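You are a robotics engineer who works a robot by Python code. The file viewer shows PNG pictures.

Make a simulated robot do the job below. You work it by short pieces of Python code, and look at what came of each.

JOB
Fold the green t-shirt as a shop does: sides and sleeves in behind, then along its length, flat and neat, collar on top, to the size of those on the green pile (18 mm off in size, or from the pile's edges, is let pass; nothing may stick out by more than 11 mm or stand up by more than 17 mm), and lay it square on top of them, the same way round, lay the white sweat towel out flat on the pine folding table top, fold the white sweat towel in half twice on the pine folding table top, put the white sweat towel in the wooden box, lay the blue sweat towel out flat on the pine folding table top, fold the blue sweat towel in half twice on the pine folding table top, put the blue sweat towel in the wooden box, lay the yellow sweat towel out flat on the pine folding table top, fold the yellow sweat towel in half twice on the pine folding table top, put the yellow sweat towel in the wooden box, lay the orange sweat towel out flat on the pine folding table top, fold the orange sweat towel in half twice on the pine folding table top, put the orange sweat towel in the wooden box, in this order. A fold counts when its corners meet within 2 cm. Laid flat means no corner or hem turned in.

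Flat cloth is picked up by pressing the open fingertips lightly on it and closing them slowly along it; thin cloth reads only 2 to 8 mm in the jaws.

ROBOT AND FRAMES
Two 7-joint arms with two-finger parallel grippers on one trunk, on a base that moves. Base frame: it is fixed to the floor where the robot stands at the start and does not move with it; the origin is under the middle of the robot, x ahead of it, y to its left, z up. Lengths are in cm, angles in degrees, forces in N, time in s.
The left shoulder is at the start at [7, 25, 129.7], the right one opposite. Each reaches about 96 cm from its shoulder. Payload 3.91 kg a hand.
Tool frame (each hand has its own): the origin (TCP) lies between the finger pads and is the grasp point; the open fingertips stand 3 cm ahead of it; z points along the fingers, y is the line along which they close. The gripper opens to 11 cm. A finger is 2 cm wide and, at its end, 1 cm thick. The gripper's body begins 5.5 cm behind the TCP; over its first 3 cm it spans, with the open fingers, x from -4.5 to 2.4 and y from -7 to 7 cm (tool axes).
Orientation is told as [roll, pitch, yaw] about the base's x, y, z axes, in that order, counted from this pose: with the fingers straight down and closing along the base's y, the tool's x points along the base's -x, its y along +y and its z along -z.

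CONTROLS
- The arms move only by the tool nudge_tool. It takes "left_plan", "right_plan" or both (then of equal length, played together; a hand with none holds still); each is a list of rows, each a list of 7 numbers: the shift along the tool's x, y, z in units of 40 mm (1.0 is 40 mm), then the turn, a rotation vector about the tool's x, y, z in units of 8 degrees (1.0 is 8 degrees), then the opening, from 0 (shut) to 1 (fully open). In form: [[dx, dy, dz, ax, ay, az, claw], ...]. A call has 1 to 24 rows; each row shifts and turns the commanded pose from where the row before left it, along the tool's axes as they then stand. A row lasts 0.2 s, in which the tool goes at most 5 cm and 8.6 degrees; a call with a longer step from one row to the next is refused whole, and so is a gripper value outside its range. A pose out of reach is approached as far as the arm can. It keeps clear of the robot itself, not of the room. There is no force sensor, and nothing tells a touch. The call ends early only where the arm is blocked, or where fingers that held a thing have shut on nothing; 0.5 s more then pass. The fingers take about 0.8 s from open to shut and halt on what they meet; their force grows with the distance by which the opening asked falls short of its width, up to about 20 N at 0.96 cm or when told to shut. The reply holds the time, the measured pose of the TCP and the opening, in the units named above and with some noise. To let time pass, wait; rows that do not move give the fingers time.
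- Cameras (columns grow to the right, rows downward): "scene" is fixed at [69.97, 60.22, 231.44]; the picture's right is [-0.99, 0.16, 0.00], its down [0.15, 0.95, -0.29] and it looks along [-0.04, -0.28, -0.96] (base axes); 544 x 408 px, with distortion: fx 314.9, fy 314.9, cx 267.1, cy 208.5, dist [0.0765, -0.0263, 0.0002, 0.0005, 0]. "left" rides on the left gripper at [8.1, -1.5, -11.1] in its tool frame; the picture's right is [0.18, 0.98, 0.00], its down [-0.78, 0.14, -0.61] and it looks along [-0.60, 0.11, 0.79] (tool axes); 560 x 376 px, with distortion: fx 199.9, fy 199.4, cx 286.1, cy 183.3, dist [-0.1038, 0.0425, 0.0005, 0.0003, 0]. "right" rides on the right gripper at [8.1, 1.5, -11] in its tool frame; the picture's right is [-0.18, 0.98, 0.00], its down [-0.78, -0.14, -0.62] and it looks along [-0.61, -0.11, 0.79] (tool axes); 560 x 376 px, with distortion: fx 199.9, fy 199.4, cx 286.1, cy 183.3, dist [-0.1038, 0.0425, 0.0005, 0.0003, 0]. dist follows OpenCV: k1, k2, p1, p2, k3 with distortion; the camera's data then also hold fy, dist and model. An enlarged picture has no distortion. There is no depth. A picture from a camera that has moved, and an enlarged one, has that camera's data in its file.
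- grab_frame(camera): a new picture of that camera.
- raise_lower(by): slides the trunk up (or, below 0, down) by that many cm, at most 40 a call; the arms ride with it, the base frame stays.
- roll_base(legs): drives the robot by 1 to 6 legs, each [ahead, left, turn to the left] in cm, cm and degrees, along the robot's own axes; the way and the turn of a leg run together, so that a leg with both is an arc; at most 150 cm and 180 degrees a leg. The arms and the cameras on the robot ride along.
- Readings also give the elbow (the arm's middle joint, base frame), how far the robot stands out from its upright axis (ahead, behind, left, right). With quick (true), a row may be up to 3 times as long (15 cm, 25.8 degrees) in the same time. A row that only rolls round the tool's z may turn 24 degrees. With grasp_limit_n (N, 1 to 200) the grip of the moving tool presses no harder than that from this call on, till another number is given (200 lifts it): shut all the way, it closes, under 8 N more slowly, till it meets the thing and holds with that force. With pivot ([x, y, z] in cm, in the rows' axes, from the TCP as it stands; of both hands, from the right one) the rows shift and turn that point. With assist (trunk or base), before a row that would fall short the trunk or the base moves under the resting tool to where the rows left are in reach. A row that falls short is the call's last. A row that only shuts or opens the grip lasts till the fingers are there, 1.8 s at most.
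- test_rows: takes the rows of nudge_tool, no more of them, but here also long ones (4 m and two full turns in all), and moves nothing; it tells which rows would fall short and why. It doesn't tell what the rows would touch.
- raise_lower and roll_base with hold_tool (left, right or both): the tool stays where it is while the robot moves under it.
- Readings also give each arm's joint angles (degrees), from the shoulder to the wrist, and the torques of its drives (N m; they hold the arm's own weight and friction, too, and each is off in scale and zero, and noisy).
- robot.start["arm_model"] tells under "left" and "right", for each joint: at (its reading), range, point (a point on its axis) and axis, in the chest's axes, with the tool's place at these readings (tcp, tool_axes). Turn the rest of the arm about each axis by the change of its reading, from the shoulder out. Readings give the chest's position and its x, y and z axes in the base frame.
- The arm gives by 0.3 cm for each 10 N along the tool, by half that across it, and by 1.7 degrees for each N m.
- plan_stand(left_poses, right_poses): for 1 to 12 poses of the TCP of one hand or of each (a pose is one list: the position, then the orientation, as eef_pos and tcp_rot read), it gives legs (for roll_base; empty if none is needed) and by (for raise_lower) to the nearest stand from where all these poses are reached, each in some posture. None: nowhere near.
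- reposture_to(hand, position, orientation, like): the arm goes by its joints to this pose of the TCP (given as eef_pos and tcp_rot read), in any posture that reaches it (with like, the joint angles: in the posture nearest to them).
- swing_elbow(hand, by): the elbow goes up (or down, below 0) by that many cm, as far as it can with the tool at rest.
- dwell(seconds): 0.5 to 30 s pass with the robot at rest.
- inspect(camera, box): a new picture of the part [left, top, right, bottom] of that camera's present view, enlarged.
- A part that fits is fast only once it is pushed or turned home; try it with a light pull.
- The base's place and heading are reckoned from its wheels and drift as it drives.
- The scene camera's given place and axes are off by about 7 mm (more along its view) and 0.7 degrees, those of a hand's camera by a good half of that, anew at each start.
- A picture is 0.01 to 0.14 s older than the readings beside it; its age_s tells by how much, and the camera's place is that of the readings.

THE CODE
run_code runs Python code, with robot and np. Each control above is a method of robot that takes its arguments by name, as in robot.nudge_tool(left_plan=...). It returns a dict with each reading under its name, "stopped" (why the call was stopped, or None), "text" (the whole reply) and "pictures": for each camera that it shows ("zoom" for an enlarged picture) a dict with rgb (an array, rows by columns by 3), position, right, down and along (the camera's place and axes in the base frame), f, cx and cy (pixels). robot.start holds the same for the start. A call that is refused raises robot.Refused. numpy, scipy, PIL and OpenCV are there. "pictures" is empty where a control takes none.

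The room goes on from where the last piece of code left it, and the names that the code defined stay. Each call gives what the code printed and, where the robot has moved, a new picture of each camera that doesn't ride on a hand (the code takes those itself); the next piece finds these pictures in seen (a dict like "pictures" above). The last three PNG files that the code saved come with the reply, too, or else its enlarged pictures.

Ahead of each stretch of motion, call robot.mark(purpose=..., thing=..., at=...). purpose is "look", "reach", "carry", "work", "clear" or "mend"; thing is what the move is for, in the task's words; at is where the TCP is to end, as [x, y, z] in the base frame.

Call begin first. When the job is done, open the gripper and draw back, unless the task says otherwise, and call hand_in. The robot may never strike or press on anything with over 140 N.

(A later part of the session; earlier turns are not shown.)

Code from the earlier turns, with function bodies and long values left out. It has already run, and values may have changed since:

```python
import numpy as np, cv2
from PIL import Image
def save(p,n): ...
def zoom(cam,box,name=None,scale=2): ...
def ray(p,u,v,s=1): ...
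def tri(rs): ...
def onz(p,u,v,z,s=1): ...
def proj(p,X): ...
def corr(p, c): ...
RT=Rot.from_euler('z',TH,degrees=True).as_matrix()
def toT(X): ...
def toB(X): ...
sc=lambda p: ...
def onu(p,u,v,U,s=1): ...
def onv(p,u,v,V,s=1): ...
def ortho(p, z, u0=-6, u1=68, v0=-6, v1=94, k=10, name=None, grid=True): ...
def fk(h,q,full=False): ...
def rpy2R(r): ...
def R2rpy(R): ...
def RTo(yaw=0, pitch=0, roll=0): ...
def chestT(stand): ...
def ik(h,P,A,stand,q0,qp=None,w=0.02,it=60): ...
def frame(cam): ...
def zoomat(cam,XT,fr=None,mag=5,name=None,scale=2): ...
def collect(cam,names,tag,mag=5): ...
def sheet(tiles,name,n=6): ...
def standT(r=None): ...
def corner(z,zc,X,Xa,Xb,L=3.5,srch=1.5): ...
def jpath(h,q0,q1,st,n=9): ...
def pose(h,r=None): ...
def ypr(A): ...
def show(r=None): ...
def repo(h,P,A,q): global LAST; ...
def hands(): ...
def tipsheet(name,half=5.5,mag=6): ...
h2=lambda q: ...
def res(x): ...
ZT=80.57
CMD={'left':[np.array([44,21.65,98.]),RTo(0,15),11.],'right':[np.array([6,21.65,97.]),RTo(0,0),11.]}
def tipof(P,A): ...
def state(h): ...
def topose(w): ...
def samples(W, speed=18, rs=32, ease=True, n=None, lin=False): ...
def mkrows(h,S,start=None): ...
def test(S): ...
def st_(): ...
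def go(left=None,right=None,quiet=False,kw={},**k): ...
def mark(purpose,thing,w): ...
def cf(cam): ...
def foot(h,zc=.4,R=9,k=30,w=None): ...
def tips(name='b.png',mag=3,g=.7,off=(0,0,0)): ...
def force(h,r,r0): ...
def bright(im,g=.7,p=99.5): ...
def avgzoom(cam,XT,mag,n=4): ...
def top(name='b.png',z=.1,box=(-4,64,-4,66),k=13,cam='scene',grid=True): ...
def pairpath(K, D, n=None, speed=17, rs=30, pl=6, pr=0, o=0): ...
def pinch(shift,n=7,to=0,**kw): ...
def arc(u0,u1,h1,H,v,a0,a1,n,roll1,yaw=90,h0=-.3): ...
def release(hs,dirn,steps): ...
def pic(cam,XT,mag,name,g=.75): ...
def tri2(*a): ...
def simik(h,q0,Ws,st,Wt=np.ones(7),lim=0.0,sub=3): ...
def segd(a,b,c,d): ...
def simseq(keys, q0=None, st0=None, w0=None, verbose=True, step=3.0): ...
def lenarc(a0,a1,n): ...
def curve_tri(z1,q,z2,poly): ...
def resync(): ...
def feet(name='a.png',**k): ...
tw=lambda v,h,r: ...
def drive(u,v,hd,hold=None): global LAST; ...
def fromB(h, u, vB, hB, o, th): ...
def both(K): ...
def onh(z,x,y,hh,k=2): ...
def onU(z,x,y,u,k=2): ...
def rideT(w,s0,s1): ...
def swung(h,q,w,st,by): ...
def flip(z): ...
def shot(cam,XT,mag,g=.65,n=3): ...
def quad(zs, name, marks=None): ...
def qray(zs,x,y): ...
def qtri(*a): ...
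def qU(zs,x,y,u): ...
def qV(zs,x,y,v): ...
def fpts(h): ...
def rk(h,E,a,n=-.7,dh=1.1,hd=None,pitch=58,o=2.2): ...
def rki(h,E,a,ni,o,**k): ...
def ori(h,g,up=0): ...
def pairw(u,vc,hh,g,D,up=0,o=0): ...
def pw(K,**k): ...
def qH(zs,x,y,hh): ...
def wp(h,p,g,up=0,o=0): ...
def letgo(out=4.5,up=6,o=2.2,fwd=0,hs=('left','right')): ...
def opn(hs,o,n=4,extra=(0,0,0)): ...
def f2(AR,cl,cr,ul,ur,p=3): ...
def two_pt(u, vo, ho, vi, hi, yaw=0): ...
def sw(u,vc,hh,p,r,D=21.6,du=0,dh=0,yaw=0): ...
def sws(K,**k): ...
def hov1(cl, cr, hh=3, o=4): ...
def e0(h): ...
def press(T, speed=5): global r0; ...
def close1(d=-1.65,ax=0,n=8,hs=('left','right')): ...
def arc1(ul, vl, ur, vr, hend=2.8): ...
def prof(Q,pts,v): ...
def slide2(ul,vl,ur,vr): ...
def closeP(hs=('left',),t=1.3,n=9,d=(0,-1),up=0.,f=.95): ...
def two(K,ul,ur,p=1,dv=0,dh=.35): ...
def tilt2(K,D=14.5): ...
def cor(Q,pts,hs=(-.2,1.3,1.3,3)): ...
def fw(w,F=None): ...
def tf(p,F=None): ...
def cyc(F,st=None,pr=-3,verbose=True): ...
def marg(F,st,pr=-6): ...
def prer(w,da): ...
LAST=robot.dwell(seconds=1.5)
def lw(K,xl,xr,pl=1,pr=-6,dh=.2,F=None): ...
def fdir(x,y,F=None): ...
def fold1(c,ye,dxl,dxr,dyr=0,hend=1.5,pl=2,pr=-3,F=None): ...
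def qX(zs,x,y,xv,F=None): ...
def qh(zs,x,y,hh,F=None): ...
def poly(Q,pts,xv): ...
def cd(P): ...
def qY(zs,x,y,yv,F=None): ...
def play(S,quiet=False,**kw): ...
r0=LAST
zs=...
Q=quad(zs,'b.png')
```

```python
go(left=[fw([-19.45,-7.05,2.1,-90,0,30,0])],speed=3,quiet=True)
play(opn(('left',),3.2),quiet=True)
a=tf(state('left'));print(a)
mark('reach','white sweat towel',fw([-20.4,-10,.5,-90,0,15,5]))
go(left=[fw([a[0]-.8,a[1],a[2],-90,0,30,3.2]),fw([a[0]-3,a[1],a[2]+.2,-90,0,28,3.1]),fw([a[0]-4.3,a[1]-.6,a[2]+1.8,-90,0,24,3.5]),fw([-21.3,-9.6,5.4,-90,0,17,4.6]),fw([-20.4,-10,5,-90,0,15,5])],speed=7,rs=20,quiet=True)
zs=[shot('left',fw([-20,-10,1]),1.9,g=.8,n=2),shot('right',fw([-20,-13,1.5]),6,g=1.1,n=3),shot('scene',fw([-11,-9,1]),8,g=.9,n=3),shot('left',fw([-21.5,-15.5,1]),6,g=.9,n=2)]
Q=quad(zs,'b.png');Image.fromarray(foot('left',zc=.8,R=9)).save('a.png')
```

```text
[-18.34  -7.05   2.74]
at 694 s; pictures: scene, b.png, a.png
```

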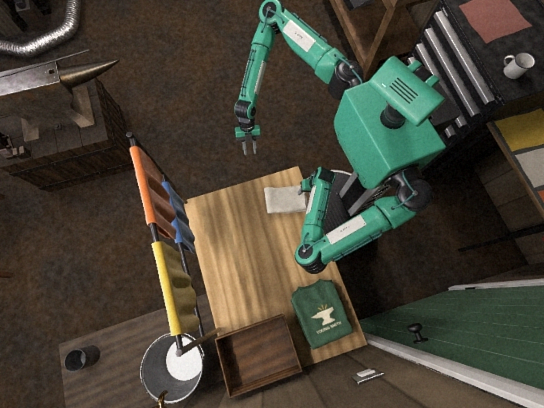

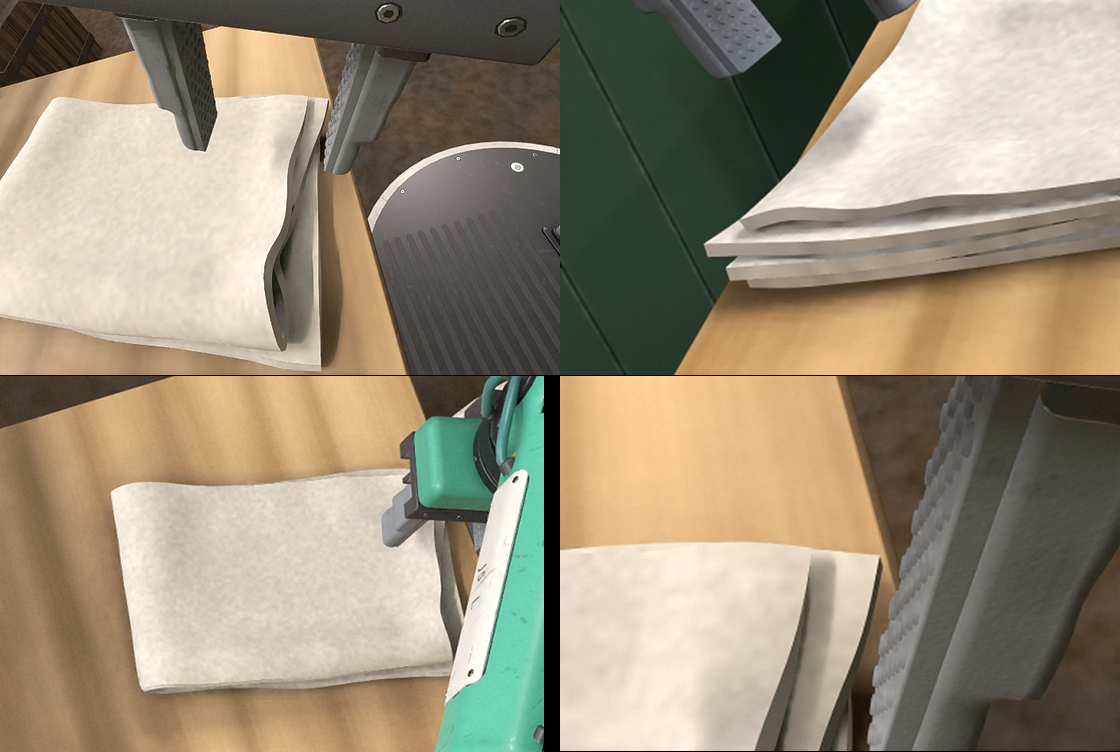

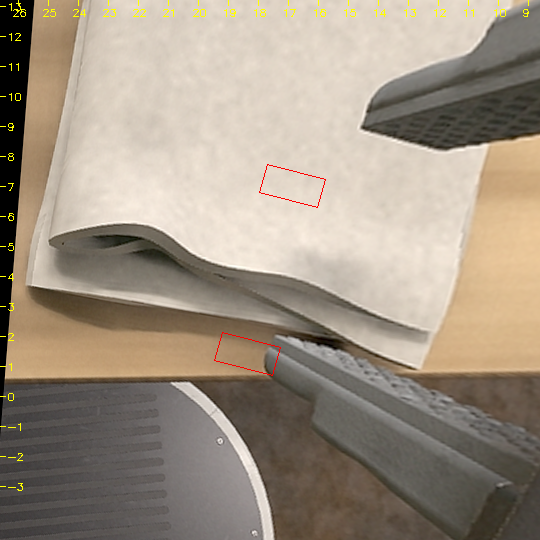

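```python
def inner(xi,y,hi,r,o,yaw=-90):
    # waypoint (frame) from the inner pad's tip edge; fingers point to +x
    g=(o+.6)/2;return fw([xi-g*np.cos(np.radians(r)),y,hi-g*np.sin(np.radians(r)),yaw,0,r if yaw<0 else -r,o])
def closeA(h='left',t=1.3,n=9,up=0.):
    w=state(h);A=CMD[h][1];y=A[:,1]*np.sign(A[2,1]);rows=[]
    for s in np.arange(1,n+1)/n:
        x=w.copy();o=w[6]*(1-s);k=min(1,(w[6]-o)/(w[6]-t));x[:3]+=y*(w[6]-t)/2*k;x[2]+=up*k*k;x[6]=o;rows.append(x)
    play({h:np.array(rows)},quiet=True);print(LAST[h+'_opening'],round(float(force(h,LAST,r0)),1))
r0=LAST
mark('reach','white sweat towel',inner(-21,-10,1,21,0))
go(left=[inner(-18.0,-10,.98,13,4.4)],speed=5,quiet=True);f=force('left',LAST,r0)
go(left=[inner(-21.0,-10,.98,13,4.4)],speed=4,quiet=True)
print(f,force('left',LAST,r0));st_()
zs=[shot('left',fw([-23,-9,1]),2.1,g=.8,n=2),shot('right',fw([-22,-12,1]),6,g=1.1,n=3)]
Q=quad(zs,'b.png');Image.fromarray(foot('left',zc=-.2,R=7,k=36)).save('a.png')
```

```text
1.198724465202656 2.0554866665319893
t 697.6 chest z 129.55
  left tip [ 1.35 18.42  0.47] err [0.08 0.   0.05] [-105.3   -0.2   12.9] open 4.31 q [  66    9 -124  125   35  -82   20] el [ 15  50 112] tq [12.7 -1.   7.4  7.2 -0.  -0.   0.1]
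  right tip [23.94 -7.04 14.07] err [-0.07 -0.05  0.06] [79.8 30.2 -0.1] open 3.39 q [  96   74 -124  120   96  -39  -38] el [  1 -44 130] tq [12.6 -2.2  8.7  1.4  0.3  0.4 -0. ]
at 698 s; pictures: scene, b.png, a.png
```

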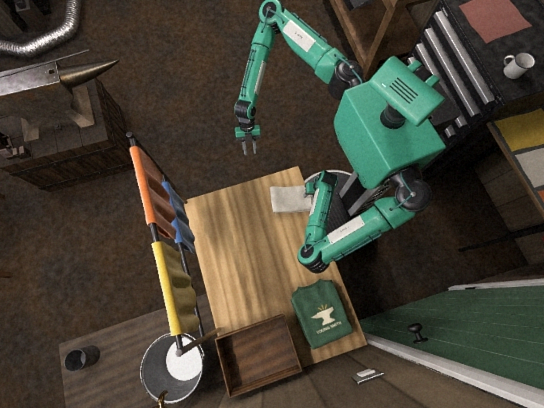

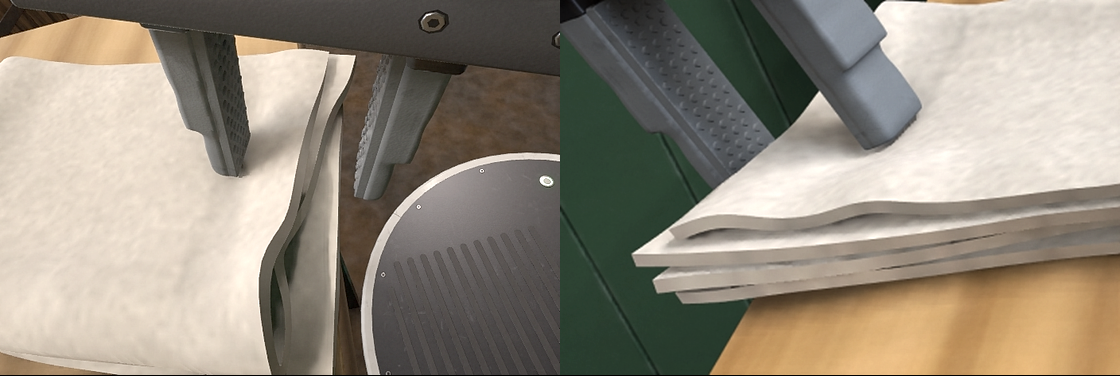

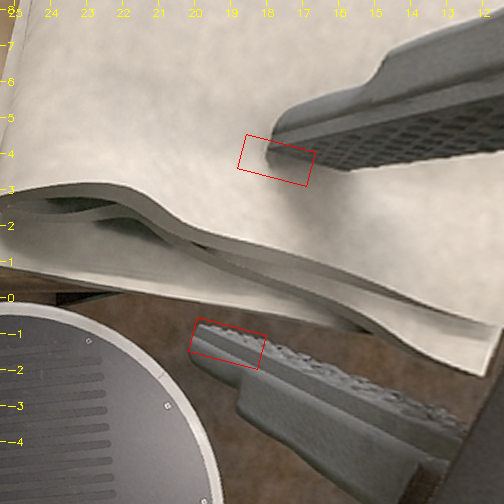

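```python
go(left=[inner(-21.0,-10,.98,19,4.4)],speed=4,rs=10,quiet=True)
closeA(up=.05)
zs=[shot('left',fw([-22,-9,1]),2.1,g=.8,n=2),shot('right',fw([-22,-12,1.5]),6,g=1.1,n=3)]
Q=quad(zs,'b.png');print(state('left').round(1))
```

```text
1.01 3.3
[   2.8   18.     0.7 -105.    -0.    19.     0. ]
at 701 s; pictures: scene, b.png
```

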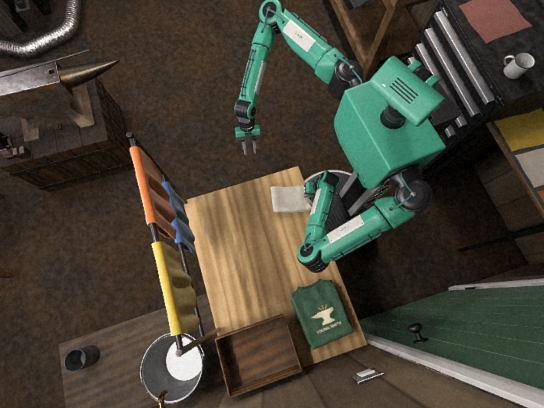

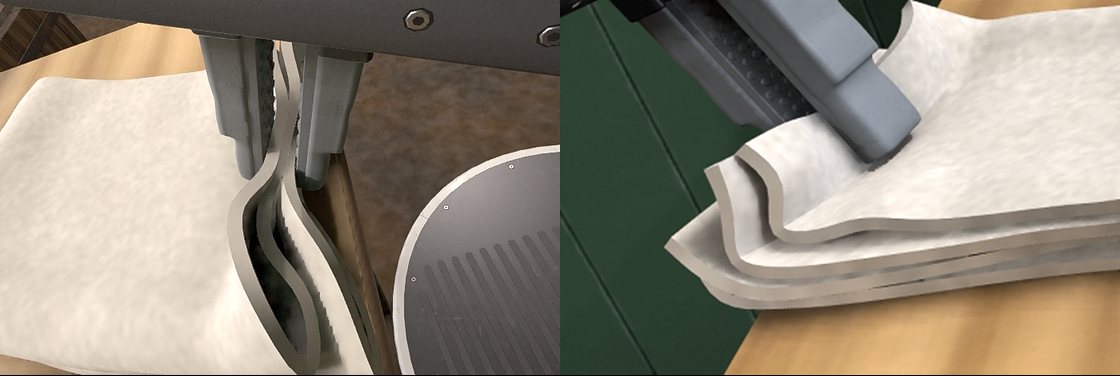

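```python
mark('carry','white sweat towel',[41.5,77.5,3,-90,0,15,0])
go(left=[[4.2,17.7,4.5,-105,0,19,0],[9,16.7,12,-104,0,15,0],[16,17,19,-100,0,10,0],[22,22,22.5,-95,0,8,0]],speed=12)
LAST=robot.dwell(seconds=.5)
zs=[shot('left',[22,24,14],1.3,g=.8,n=1),shot('right',[22,22,10],2.2,g=1.,n=1),shot('scene',[24,22,12],7,g=.9,n=1)]
Q=quad(zs,'b.png')
```

```text
t 705.1 chest z 129.51
  left tip [22.13 21.91 22.5 ] err [ 0.13 -0.07 -0.  ] [-95.4   0.2   8.1] open 0.99 q [ 89  22 -96 116  78 -83  -6] el [ 16  59 129] tq [18.9 -0.4 10.8  1.2 -0.4  0.   0.2]
  right tip [23.94 -7.05 14.07] err [-0.07 -0.06  0.06] [79.8 30.2 -0.1] open 3.39 q [  96   74 -124  121   96  -39  -38] el [  1 -44 130] tq [12.3 -1.6  8.8  1.6  0.3  0.4  0. ]
at 707 s; pictures: scene, b.png
```

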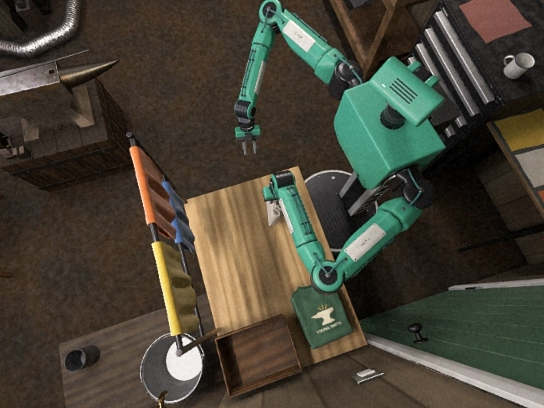

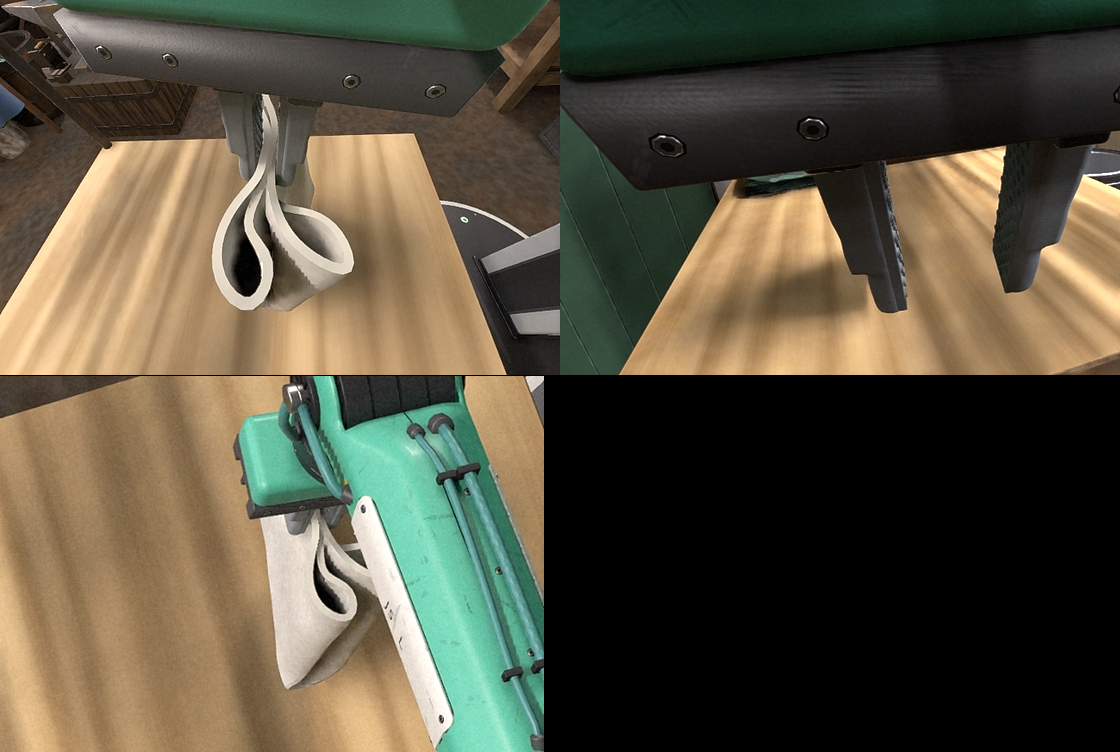

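```python
mark('reach','blue sweat towel',[43,5,21,30,56,0,4.2])
go(right=[[31,-4,19,76,50,0,3.8]],speed=12,rs=25,quiet=True)
zs=[shot('right',[22,18,14],1.8,g=1.,n=1),shot('right',[22,16,21],4,g=1.,n=1)]
Q=quad(zs,'b.png')
```

```text
at 709 s; pictures: scene, b.png
```

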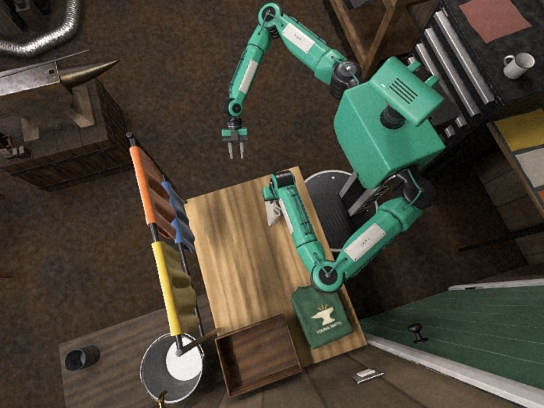

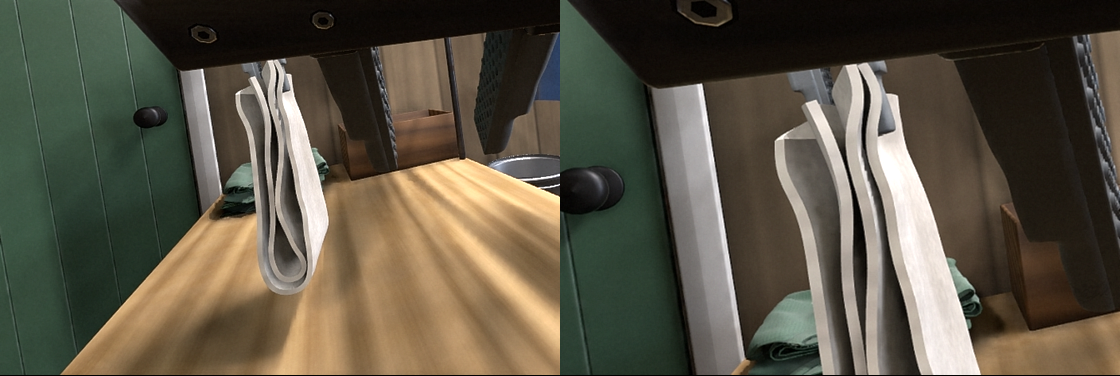

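```python
P1=[[35,41,30.5,-92,0,12,0],[46,63,32.5,-90,0,17,0],[51,76.8,32,-90,0,21,0]]
P2=[[54.6,76.8,25,-90,0,26,0],[55.7,76.8,19,-90,0,27,0],[53.5,76.8,15.5,-90,0,27,0],[48.5,76.8,9.3,-90,0,23,0],[44,76.8,4.6,-90,0,17,0],[41.8,76.8,2.6,-90,0,14,0]]
q,wst=simseq([('p%d'%i,a,None,None) for i,a in enumerate(P1+P2)]);assert wst<1
mark('carry','white sweat towel',P2[-1])
go(left=P1,speed=17);LAST=robot.dwell(seconds=1)
zs=[shot('left',[49,76,14],1.0,g=.6,n=1),shot('scene',[48,76,12],5,g=.7,n=1)]
Q=quad(zs,'b.png',marks=[[32.2,68,12.1],[60.4,68,12.1],[46,68,12.1],[32.2,88.5,12.1],[46,88.5,12.1],[60.4,88.5,12.1],[60.4,78,12.1],[32.2,78,12.1]])
```

```text
p0       err  0.0 gap  47 Lelv  70 L [ 95  42 -93 104  85 -83 -36] [  8  70 132] R [  86   72 -111  111  127  -31  -63] [  2 -44 128]
p1       err  0.0 gap  67 Lelv  74 L [ 95  49 -91  75  87 -77 -70] [  4  74 132] R [  86   72 -111  111  127  -31  -63] [  2 -44 128]
p2       err  0.0 gap  89 Lelv  74 L [ 92  45 -88  46  91 -73 -95] [  6  72 131] R [  86   72 -111  111  127  -31  -63] [  2 -44 128]
p3       err  0.0 gap  93 Lelv  71 L [ 85  41 -87  38  92 -62 -99] [  9  70 127] R [  86   72 -111  111  127  -31  -63] [  2 -44 128]
p4       err  0.0 gap  90 Lelv  69 L [  80   37  -86   31   94  -56 -104] [ 10  67 124] R [  86   72 -111  111  127  -31  -63] [  2 -44 128]
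p5       err  0.0 gap  91 Lelv  70 L [  77   41  -87   39   93  -53 -100] [  8  70 123] R [  86   72 -111  111  127  -31  -63] [  2 -44 128]
p6       err  0.0 gap  93 Lelv  72 L [ 72  46 -89  47  91 -50 -96] [  5  72 121] R [  86   72 -111  111  127  -31  -63] [  2 -44 128]
p7       err  0.0 gap  95 Lelv  73 L [ 69  48 -91  50  91 -52 -94] [  3  73 120] R [  86   72 -111  111  127  -31  -63] [  2 -44 128]
p8       err  0.0 gap  95 Lelv  73 L [ 68  49 -92  51  91 -53 -93] [  3  73 119] R [  86   72 -111  111  127  -31  -63] [  2 -44 128]
t 714.6 chest z 129.54
  left tip [51.32 76.63 31.97] err [ 0.33 -0.16 -0.03] [-90.3   0.2  20.9] open 0.99 q [ 92  46 -86  47  89 -73 -94] el [  6  72 131] tq [22.3 -0.2  8.9  1.1 -0.2  0.6  0.1]
  right tip [30.94 -3.99 19.12] err [-0.08  0.01  0.11] [75.9 50.2 -0.2] open 3.67 q [  87   73 -111  112  127  -31  -63] el [  1 -44 128] tq [13.7  0.4  9.9  1.1  0.4  0.4  0.1]
at 716 s; pictures: scene, b.png
```

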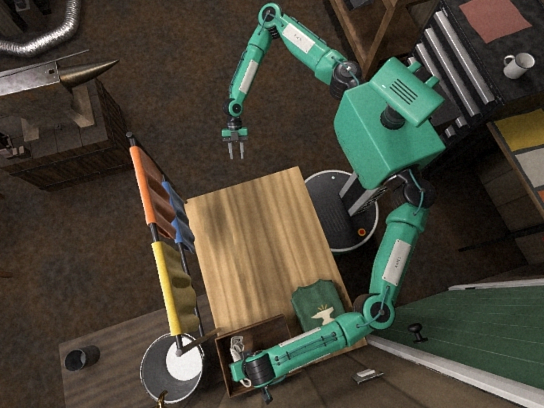

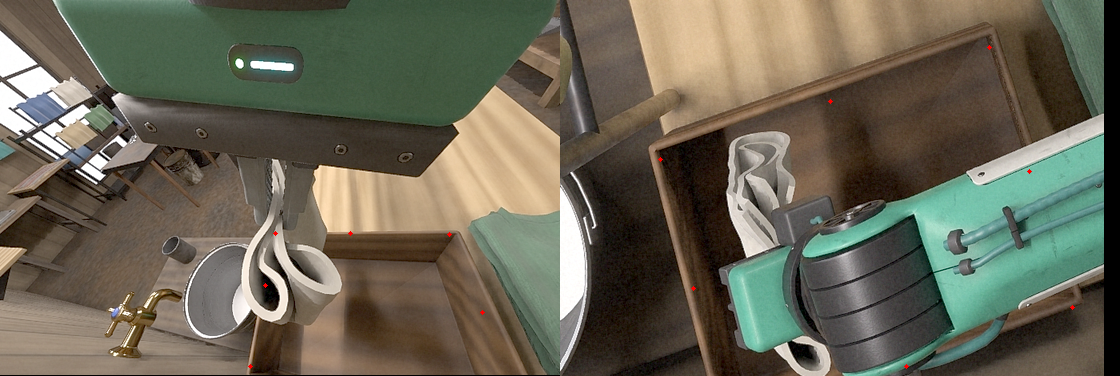

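```python
print('near rim',qH(Q,503,305,12.1),qH(Q,457,235,12.1),'far rim',qH(Q,255,355,12.1),'right',qH(Q,380,235,12.1),'floor corner',qH(Q,437,262,.2))
P2b=[[w[0]-.7,77.1]+w[2:] for w in P2]
go(left=P2b,speed=9,rs=15)
zs=[shot('left',[46,76,1],1.0,g=.6,n=2),shot('scene',[48,76,3],6,g=.7,n=2)]
Q=quad(zs,'b.png')
```

```text
near rim [30.02 77.05 12.1 ] [31.34 68.21 12.1 ] far rim [59.88 87.23 12.1 ] right [41.33 68.27 12.1 ] floor corner [31.14 67.88  0.2 ]
t 720.8 chest z 129.55
  left tip [41.46 76.95  2.58] err [ 0.35 -0.14 -0.02] [-90.1   0.2  14.2] open 0.97 q [ 68  50 -91  54  90 -53 -92] el [  2  74 119] tq [18.2  6.7  8.8  0.6  0.   0.2  0. ]
  right tip [30.94 -4.   19.11] err [-0.08  0.    0.1 ] [75.9 50.2 -0.2] open 3.67 q [  88   73 -112  112  128  -30  -64] el [  1 -44 128] tq [13.6 -0.  10.3  1.4  0.5  0.4  0. ]
at 722 s; pictures: scene, b.png
```

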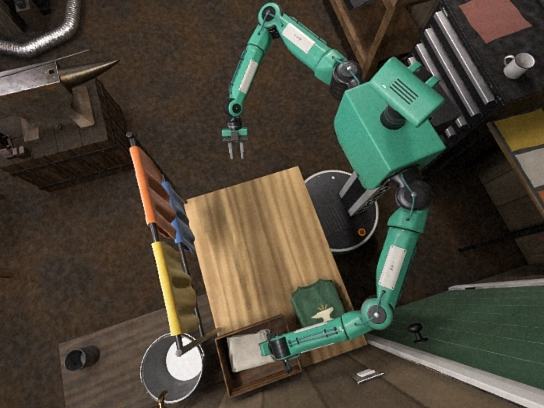

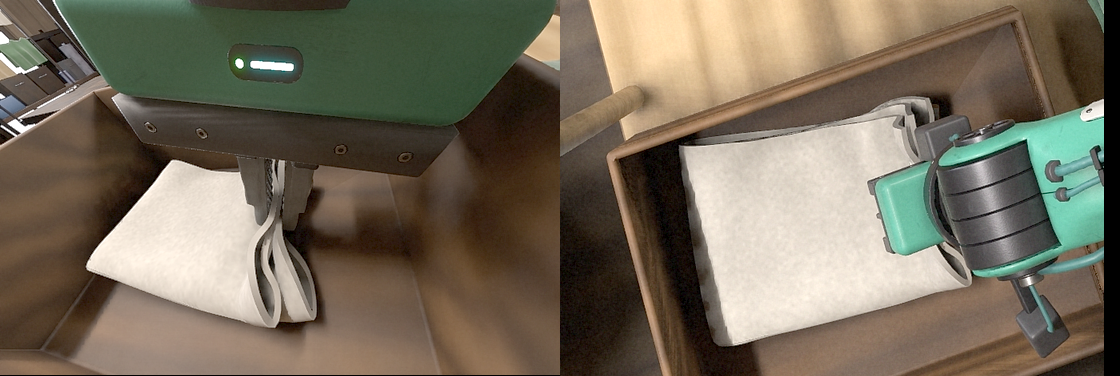

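```python
mark('clear','white sweat towel',[40,76,17,-90,5,8,6])
go(left=[[41.1,77.1,2.55,-90,0,14,2.5],[40.9,77.1,2.8,-90,0,11,6.5],[40.6,77.1,3.1,-90,0,9,10],[40.4,77.1,6,-90,0,8,10],[39.5,76.5,12,-90,3,6,9]],speed=5,rs=7,quiet=True)
zs=[shot('left',[42,76,1],1.4,g=.6,n=2),shot('scene',[46,76,3],6,g=.7,n=2),shot('left',[37,71.5,1.5],6,g=.6,n=3),shot('scene',[38,71,2],16,g=.7,n=4)]
Q=quad(zs,'b.png')
```

```text
at 726 s; pictures: scene, b.png
```

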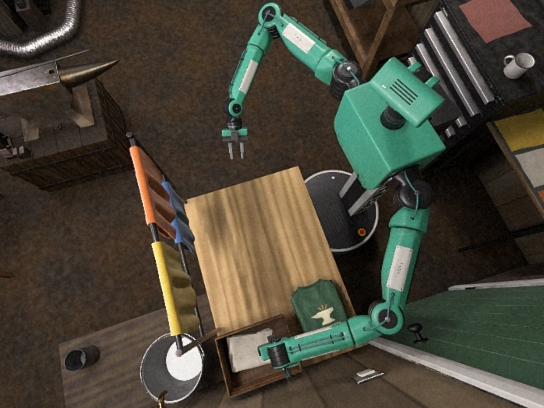

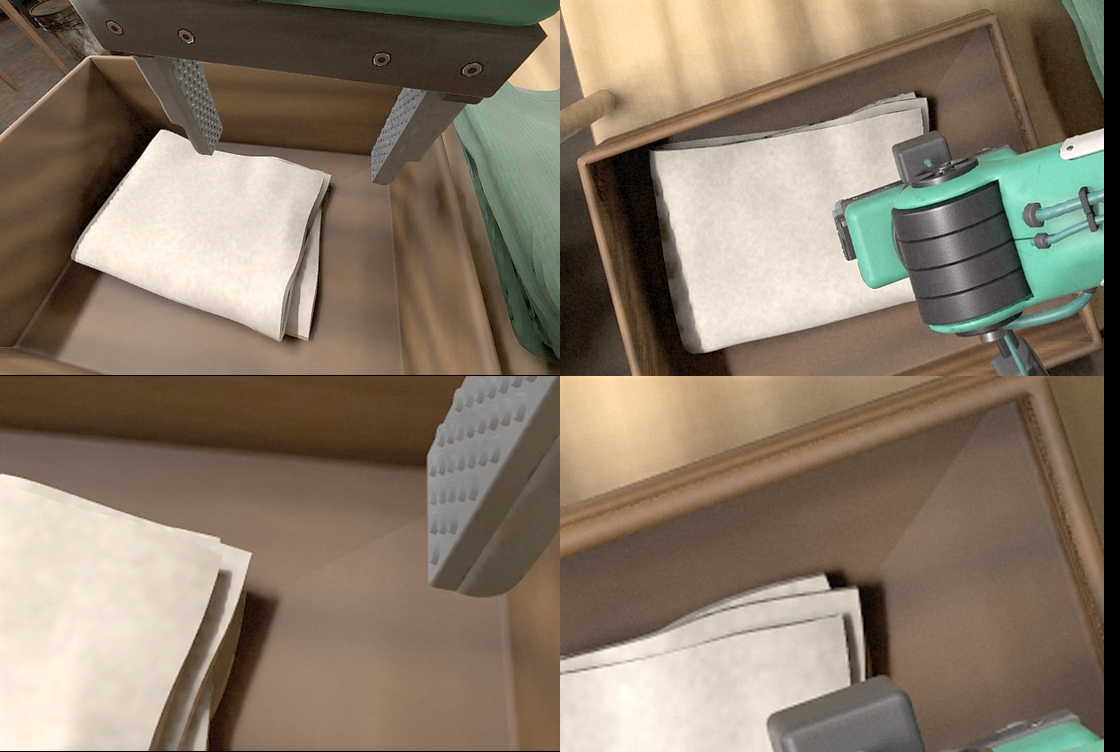

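```python
print([qH(Q,*p,h).tolist() for p,h in(((825,574),.7),((858,588),2),((845,613),2.6))])
L=[[39.5,73,18,-82,14,5,7.5],[42,59,22,-60,36,2,5.5],[46,43,21.5,-38,56,0,4.2]]
R=[[33,-3.7,19.5,68,51,0,3.9],[39,-2.5,20.8,48,54,0,4.1],[45,-1,21.5,28,56,0,4.2]]
q,wst=simseq([('p%d'%i,a,b,None) for i,(a,b) in enumerate(zip(L,R))]);assert wst<1
mark('reach','blue sweat towel',[61,30,17,-40,58,0,4.2])
go(left=L,right=R,speed=18,rs=30)
zs=[shot('left',[60.4,29,18],2.5,g=.6,n=2),shot('right',[60.4,7,18],2.5,g=.6,n=2),shot('scene',[60.4,30,17],14,g=.6,n=3),shot('scene',[60.4,7,17],14,g=.6,n=3)]
Q=quad(zs,'b.png',marks=[[60.4,6.2,16.2],[60.4,31.3,15.6]]);top('a.png',z=2,box=(28,64,62,92),k=18);
```

```text
[[38.31, 70.49, 0.7], [37.54, 71.02, 2.0], [38.08, 71.48, 2.6]]
p0       err  0.0 gap  97 Lelv  76 L [ 79  56 -87  62 101 -75 -84] [  0  76 125] R [  90   72 -115  112  122  -23  -52] [  3 -44 129]
p1       err  0.1 gap  86 Lelv  77 L [ 75  58 -81  78 111 -59 -54] [ -1  77 124] R [  94   66 -119  113   59  -13   25] [  6 -42 130]
p2       err  0.0 gap  64 Lelv  77 L [ 73  52 -89  94  80 -23  -2] [  2  75 122] R [ 75  60 -95 111  28 -34  61] [  9 -39 124]
t 730.1 chest z 129.52
  left tip [46.15 42.74 21.56] err [ 0.16 -0.24  0.05] [-38.8  56.2   0.3] open 4.29 q [ 74  52 -89  94  79 -22  -1] el [  2  75 122] tq [18.7  3.7 12.4  2.7 -0.   1.2  0. ]
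  right tip [44.87 -1.13 21.6 ] err [-0.13 -0.13  0.1 ] [27.5 56.   0.4] open 4.29 q [ 74  61 -93 112  28 -34  61] el [  8 -39 123] tq [17.9  3.7 10.5  1.4 -0.3  0.5  0. ]
at 730 s; pictures: scene, b.png, a.png
```

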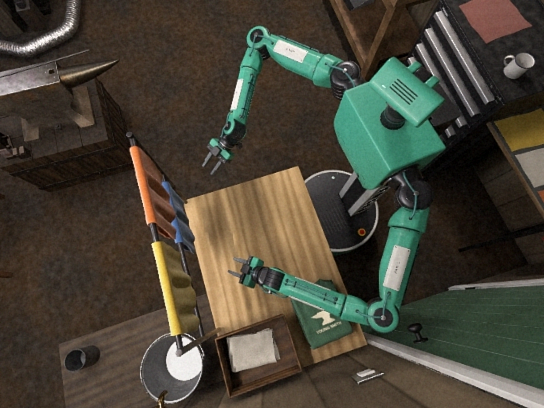

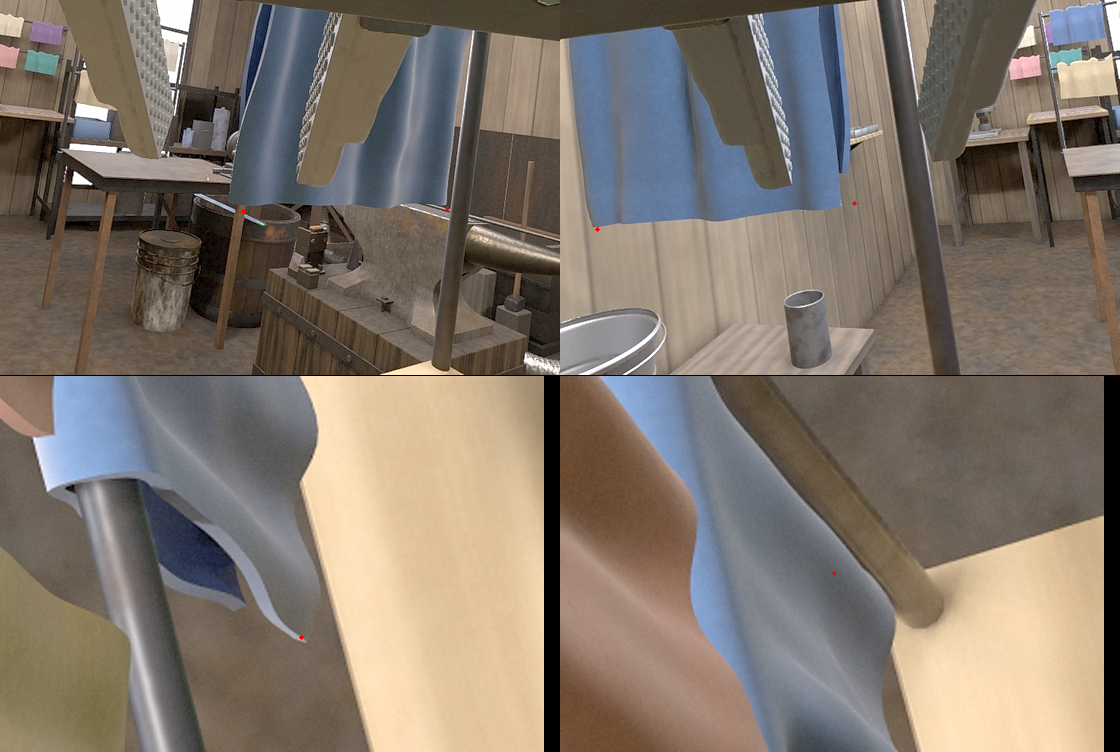

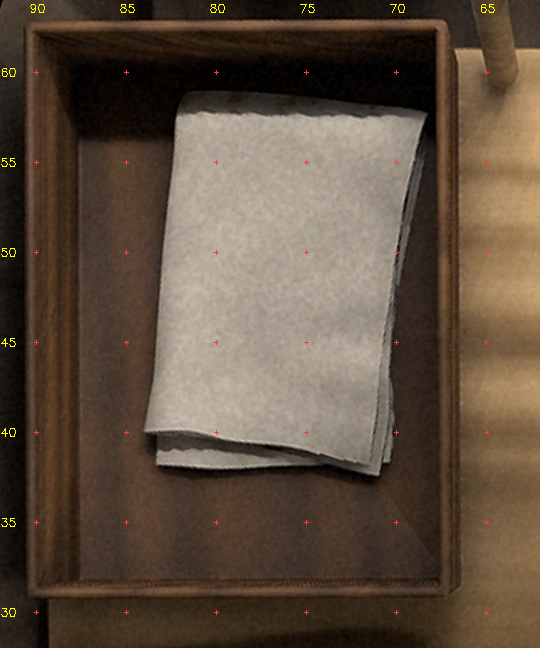

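```python
print('left corner',qtri((Q,(232,205)),(Q,(595,227))),qtri((Q,(232,205)),(Q,(305,642))))
print('right corner',qtri((Q,(448,207)),(Q,(841,207))))
print('back flap left',qtri((Q,(240,130)),(Q,(243,607))))
def postfit(pl,pr):
    # two rays -> crossing in plan
    (o1,d1),(o2,d2)=[qray(Q,*p) for p in(pl,pr)];o1=toT(o1);o2=toT(o2);d1=d1@RT;d2=d2@RT
    t=np.linalg.solve(np.c_[d1[:2],-d2[:2]],o2[:2]-o1[:2]);return (o1+t[0]*d1-[0,0,ZT]).round(2),(o2+t[1]*d2-[0,0,ZT]).round(2)
print('post',postfit((464,180),(919,180)),postfit((443,345),(941,345)))
print('post width',qU(Q,906,180,60.5),qU(Q,932,180,60.5))
zs=[shot('left',[60.4,31,19],5,g=.6,n=2),shot('right',[60.4,5.5,19],5,g=.6,n=2),shot('right',[60.4,29,18],6,g=.6,n=2),shot('left',[60.4,6,18],6,g=.6,n=2)]
Q2=quad(zs,'b.png')
```

```text
left corner (array([60.79, 32.02, 15.78]), array([0.11, 0.11])) (array([60.45, 31.85, 15.96]), array([0.35, 0.35]))
right corner (array([59.8 ,  6.96, 16.28]), array([0.13, 0.13]))
back flap left (array([61.08, 31.54, 21.33]), array([0.48, 0.48]))
post (array([61.6 ,  1.72, 18.94]), array([61.6 ,  1.72, 17.19])) (array([61.51,  2.03,  1.53]), array([61.51,  2.03,  6.26]))
post width [60.5   2.28 17.46] [60.5   0.53 17.32]
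at 730 s; pictures: b.png
```

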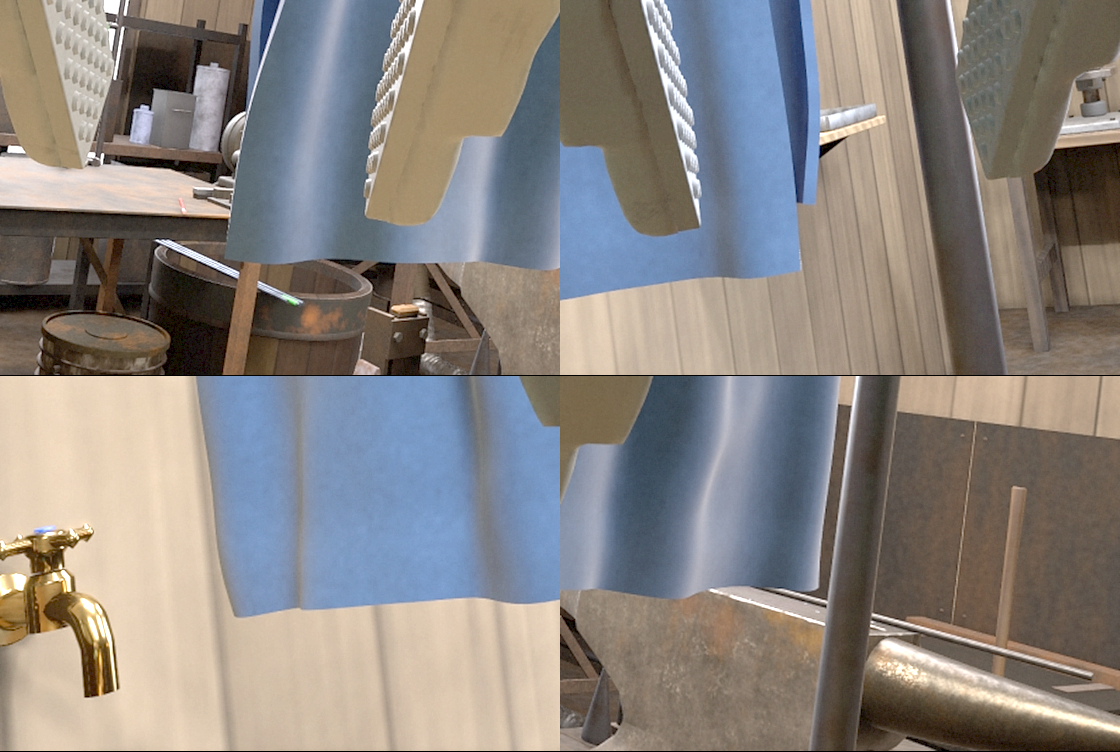

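```python
for p in((870,585),(890,615),(895,635),(888,680),(884,740)): print(p,qH(Q,*p,16.3))
for p in((305,642),(318,600),(319,570),(303,500),(300,470),(318,430)): print(p,qH(Q,*p,15.9))
print('R+scene',qtri((Q,(841,207)),(Q,(892,620))), 'R ray',[qU(Q2,801,271,u).tolist() for u in(58.5,59.5,60.5)],'back',[qU(Q2,816,203,u).tolist() for u in(60.5,62)])
print('L ray',[qU(Q2,226,260,u).tolist() for u in(60,60.8,61.5)],'edge +3',qU(Q2,237,160,60.8))
top('a.png',z=16.2,box=(50,68,-2,36),k=28);
```

```text
(870, 585) [59.39  6.97 16.3 ]
(890, 615) [59.02  8.14 16.3 ]
(895, 635) [59.03  8.83 16.3 ]
(888, 680) [59.59 10.21 16.3 ]
(884, 740) [60.17 12.1  16.3 ]
(305, 642) [60.27 31.55 15.9 ]
(318, 600) [59.58 30.42 15.9 ]
(319, 570) [59.33 29.54 15.9 ]
(303, 500) [59.27 27.28 15.9 ]
(300, 470) [59.13 26.35 15.9 ]
(318, 430) [58.3 25.3 15.9]
R+scene (array([59.44,  7.51, 15.89]), array([0.69, 0.69])) R ray [[58.5, 6.36, 16.49], [59.5, 6.84, 16.27], [60.5, 7.33, 16.04]] back [[60.5, 6.38, 18.3], [62.0, 7.06, 18.08]]
L ray [[60.0, 32.91, 16.21], [60.8, 32.36, 16.02], [61.5, 31.88, 15.85]] edge +3 [60.8  32.54 19.54]
at 730 s; pictures: a.png
```

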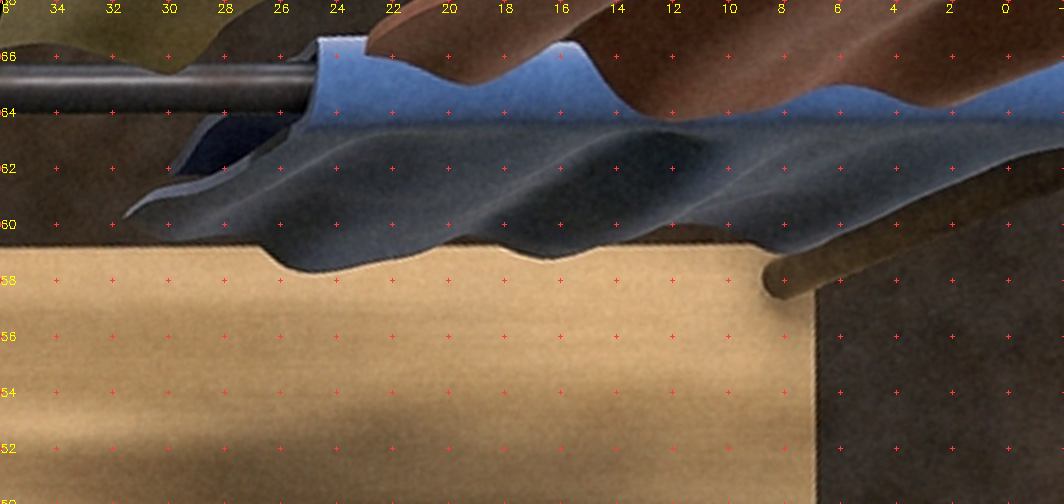

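```python
QS=Q2
EL=[60.7,32.3,16.0];ER=[60.0,7.1,16.15]
kl=dict(hd=-65,pitch=75,dh=.7);kr=dict(hd=45,pitch=75,dh=.6)
L=[[52,44,19,-52,66,0,3.9],rki('left',EL,-4,1.0,3.6,**kl)]
R=[[51,-1,19,38,66,0,3.9],rki('right',ER,-4.5,1.1,3.6,**kr)]
q,wst=simseq([('p%d'%i,a,b,None) for i,(a,b) in enumerate(zip(L+[rki('left',EL,2.9,1,3.6,**kl)],R+[rki('right',ER,2.8,1.1,3.6,**kr)]))]);assert wst<1
go(left=L,right=R,speed=10,rs=22)
zs=[shot('left',[60.6,31.5,17.5],3,g=.6,n=2),shot('right',[60.2,6.5,17.5],3,g=.6,n=2)]
Q=quad(zs,'b.png',marks=[EL,ER])
```

```text
p0       err  0.0 gap  66 Lelv  74 L [ 58  41 -66  68 126 -37 -68] [  4  69 114] R [ 68  56 -92  95  21 -10  58] [ 10 -38 121]
p1       err  0.0 gap  65 Lelv  67 L [ 61  17 -57  30 136 -60 -96] [ 13  55 112] R [ 60  45 -83  78  15   5  55] [ 13 -32 115]
p2       err  0.2 gap  53 Lelv  53 L [  68    3  -56    8  136  -63 -103] [ 17  46 115] R [ 65  34 -88  65  16   7  58] [ 18 -25 115]
t 733.7 chest z 129.47
  left tip [58.19 35.21 16.76] err [ 0.19 -0.24  0.06] [-66.5  75.    1.1] open 3.7 q [ 61  17 -55  33 133 -59 -94] el [ 13  56 112] tq [24.1  1.7  6.2  7.   0.9 -0.1  0. ]
  right tip [56.06  4.41 16.87] err [-0.07 -0.2   0.12] [45.3 75.  -0.7] open 3.67 q [ 61  45 -83  79  19   5  52] el [ 13 -32 115] tq [22.2  4.7 10.3  2.5  0.1  0.7  0.1]
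at 734 s; pictures: scene, b.png
```

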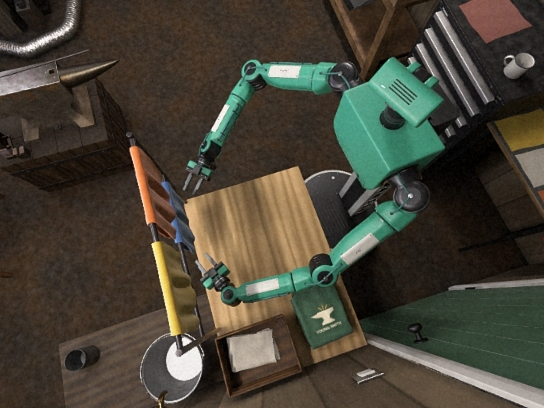

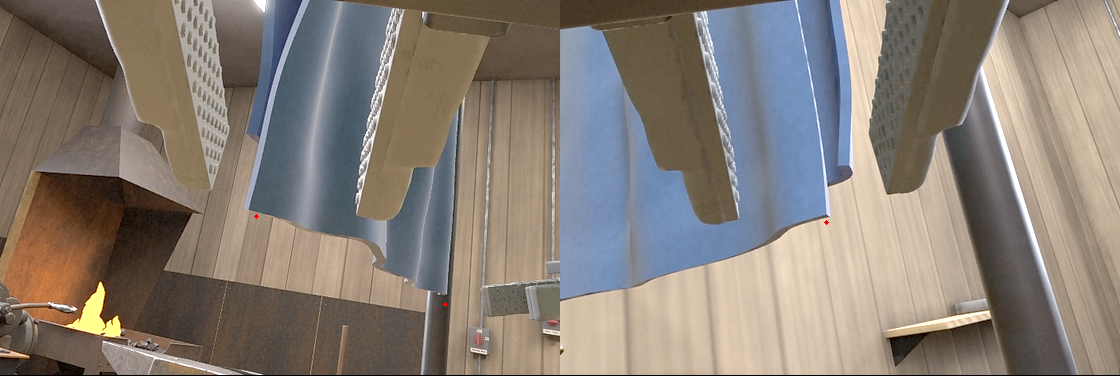

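```python
a=qtri((QS,(226,260)),(Q,(249,208)));b=qtri((QS,(801,271)),(Q,(829,218)));print(a,b)
print('back R',qtri((QS,(816,203)),(Q,(850,172))),'back L',[qH(Q,247,134,h).tolist() for h in(18,18.5)])
print('edge L +2',qU(Q,258,130,a[0][0]),'edge R +2',qU(Q,820,130,b[0][0]))
print('post',qU(Q,975,200,61.3),qU(Q,1030,200,61.3),qU(Q,1002,200,61.3))
```

```text
(array([60.84, 32.45, 16.13]), array([0.14, 0.14])) (array([59.96,  6.98, 16.22]), array([0.08, 0.08]))
back R (array([61.92,  7.01, 18.09]), array([0.01, 0.01])) back L [[59.97, 34.93, 18.0], [60.88, 33.6, 18.5]]
edge L +2 [60.84 33.04 18.86] edge R +2 [59.96  6.55 19.4 ]
post [61.3   2.1  15.65] [61.3   0.45 15.2 ] [61.3   1.26 15.42]
at 734 s; pictures: none, as the robot has not moved
```

```python
EL=np.array([60.84,32.5,16.1]);ER=np.array([59.96,6.98,16.2])
kl=dict(hd=-58,pitch=75,dh=.55);kr=dict(hd=45,pitch=75,dh=.35)
el,er=e0('left'),e0('right')
def sub(w,e): w=np.array(w,float);w[:3]-=e;return w
L=[sub(rki('left',EL,a,1.15,4.0,**kl),el) for a in(-1.5,2.6)];R=[sub(rki('right',ER,a,1.1,3.6,**kr),er) for a in(-1.5,2.7)]
r0=LAST
go(left=L,right=R,speed=5,rs=12)
zs=[shot('left',[61.3,31,17.3],2.6,g=.6,n=2),shot('right',[61,8,17.3],2.6,g=.6,n=2),shot('scene',[60.4,30,17],14,g=.6,n=2),shot('scene',[60.4,6,17],14,g=.6,n=2)]
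Q=quad(zs,'b.png',marks=[EL,ER])
```

```text
t 736.1 chest z 129.52
  left tip [61.19 29.62 16.68] err [ 0.14 -0.3   0.09] [-59.1  75.2   0.9] open 3.98 q [ 60  12 -56  34 132 -47 -91] el [ 14  53 111] tq [23.9  0.4  6.3  7.3  0.7  0.2  0.1]
  right tip [61.17  9.52 16.55] err [-0.07 -0.27  0.12] [45.1 75.1 -0.3] open 3.67 q [ 66  35 -88  66  20   7  54] el [ 17 -26 116] tq [24.6  3.1 10.2  2.3  0.2  0.5  0. ]
at 736 s; pictures: scene, b.png
```

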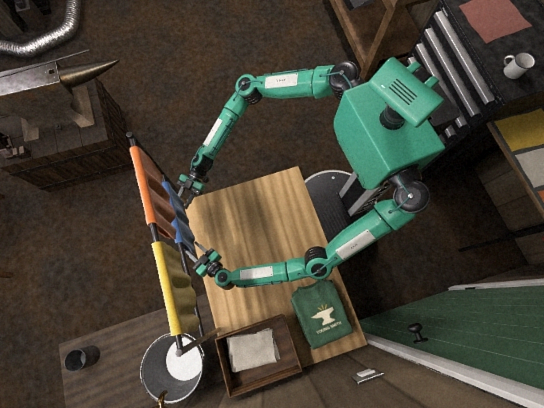

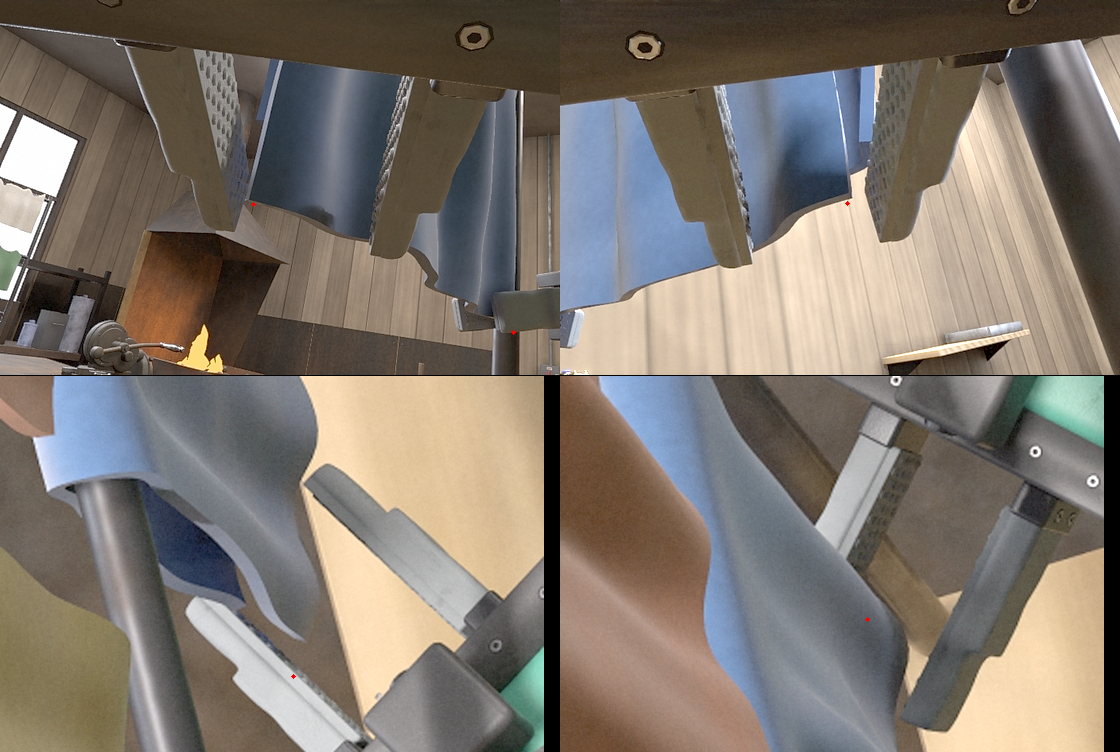

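```python
def nvec(h,hd): 
    a=np.radians(hd);return np.array([-np.sin(a),np.cos(a),0])*(1 if h=='left' else -1)
pinch({'left':-1.0*nvec('left',-58),'right':-.9*nvec('right',45)},n=7)
zs=[shot('left',[61,31,17.3],2.6,g=.6,n=2),shot('right',[61,8,17.3],2.6,g=.6,n=2),shot('scene',[60.4,30,17],14,g=.6,n=2),shot('scene',[60.4,6,17],14,g=.6,n=2)]
Q=quad(zs,'b.png')
```

```text
t 738.0 chest z 129.52
  left tip [60.38 29.18 16.69] err [ 0.18 -0.21  0.11] [-58.1  74.9  -0.1] open 0.33 q [ 59  14 -56  38 131 -45 -88] el [ 13  54 110] tq [24.   0.3  6.9  7.1  0.8 -0.   0. ]
  right tip [60.61 10.25 16.53] err [ 0.02 -0.18  0.11] [44.4 74.9  0.4] open 0.33 q [ 65  35 -87  68  20   6  54] el [ 17 -26 115] tq [24.3  3.6 10.   2.5  0.1  0.5  0. ]
at 738 s; pictures: scene, b.png
```

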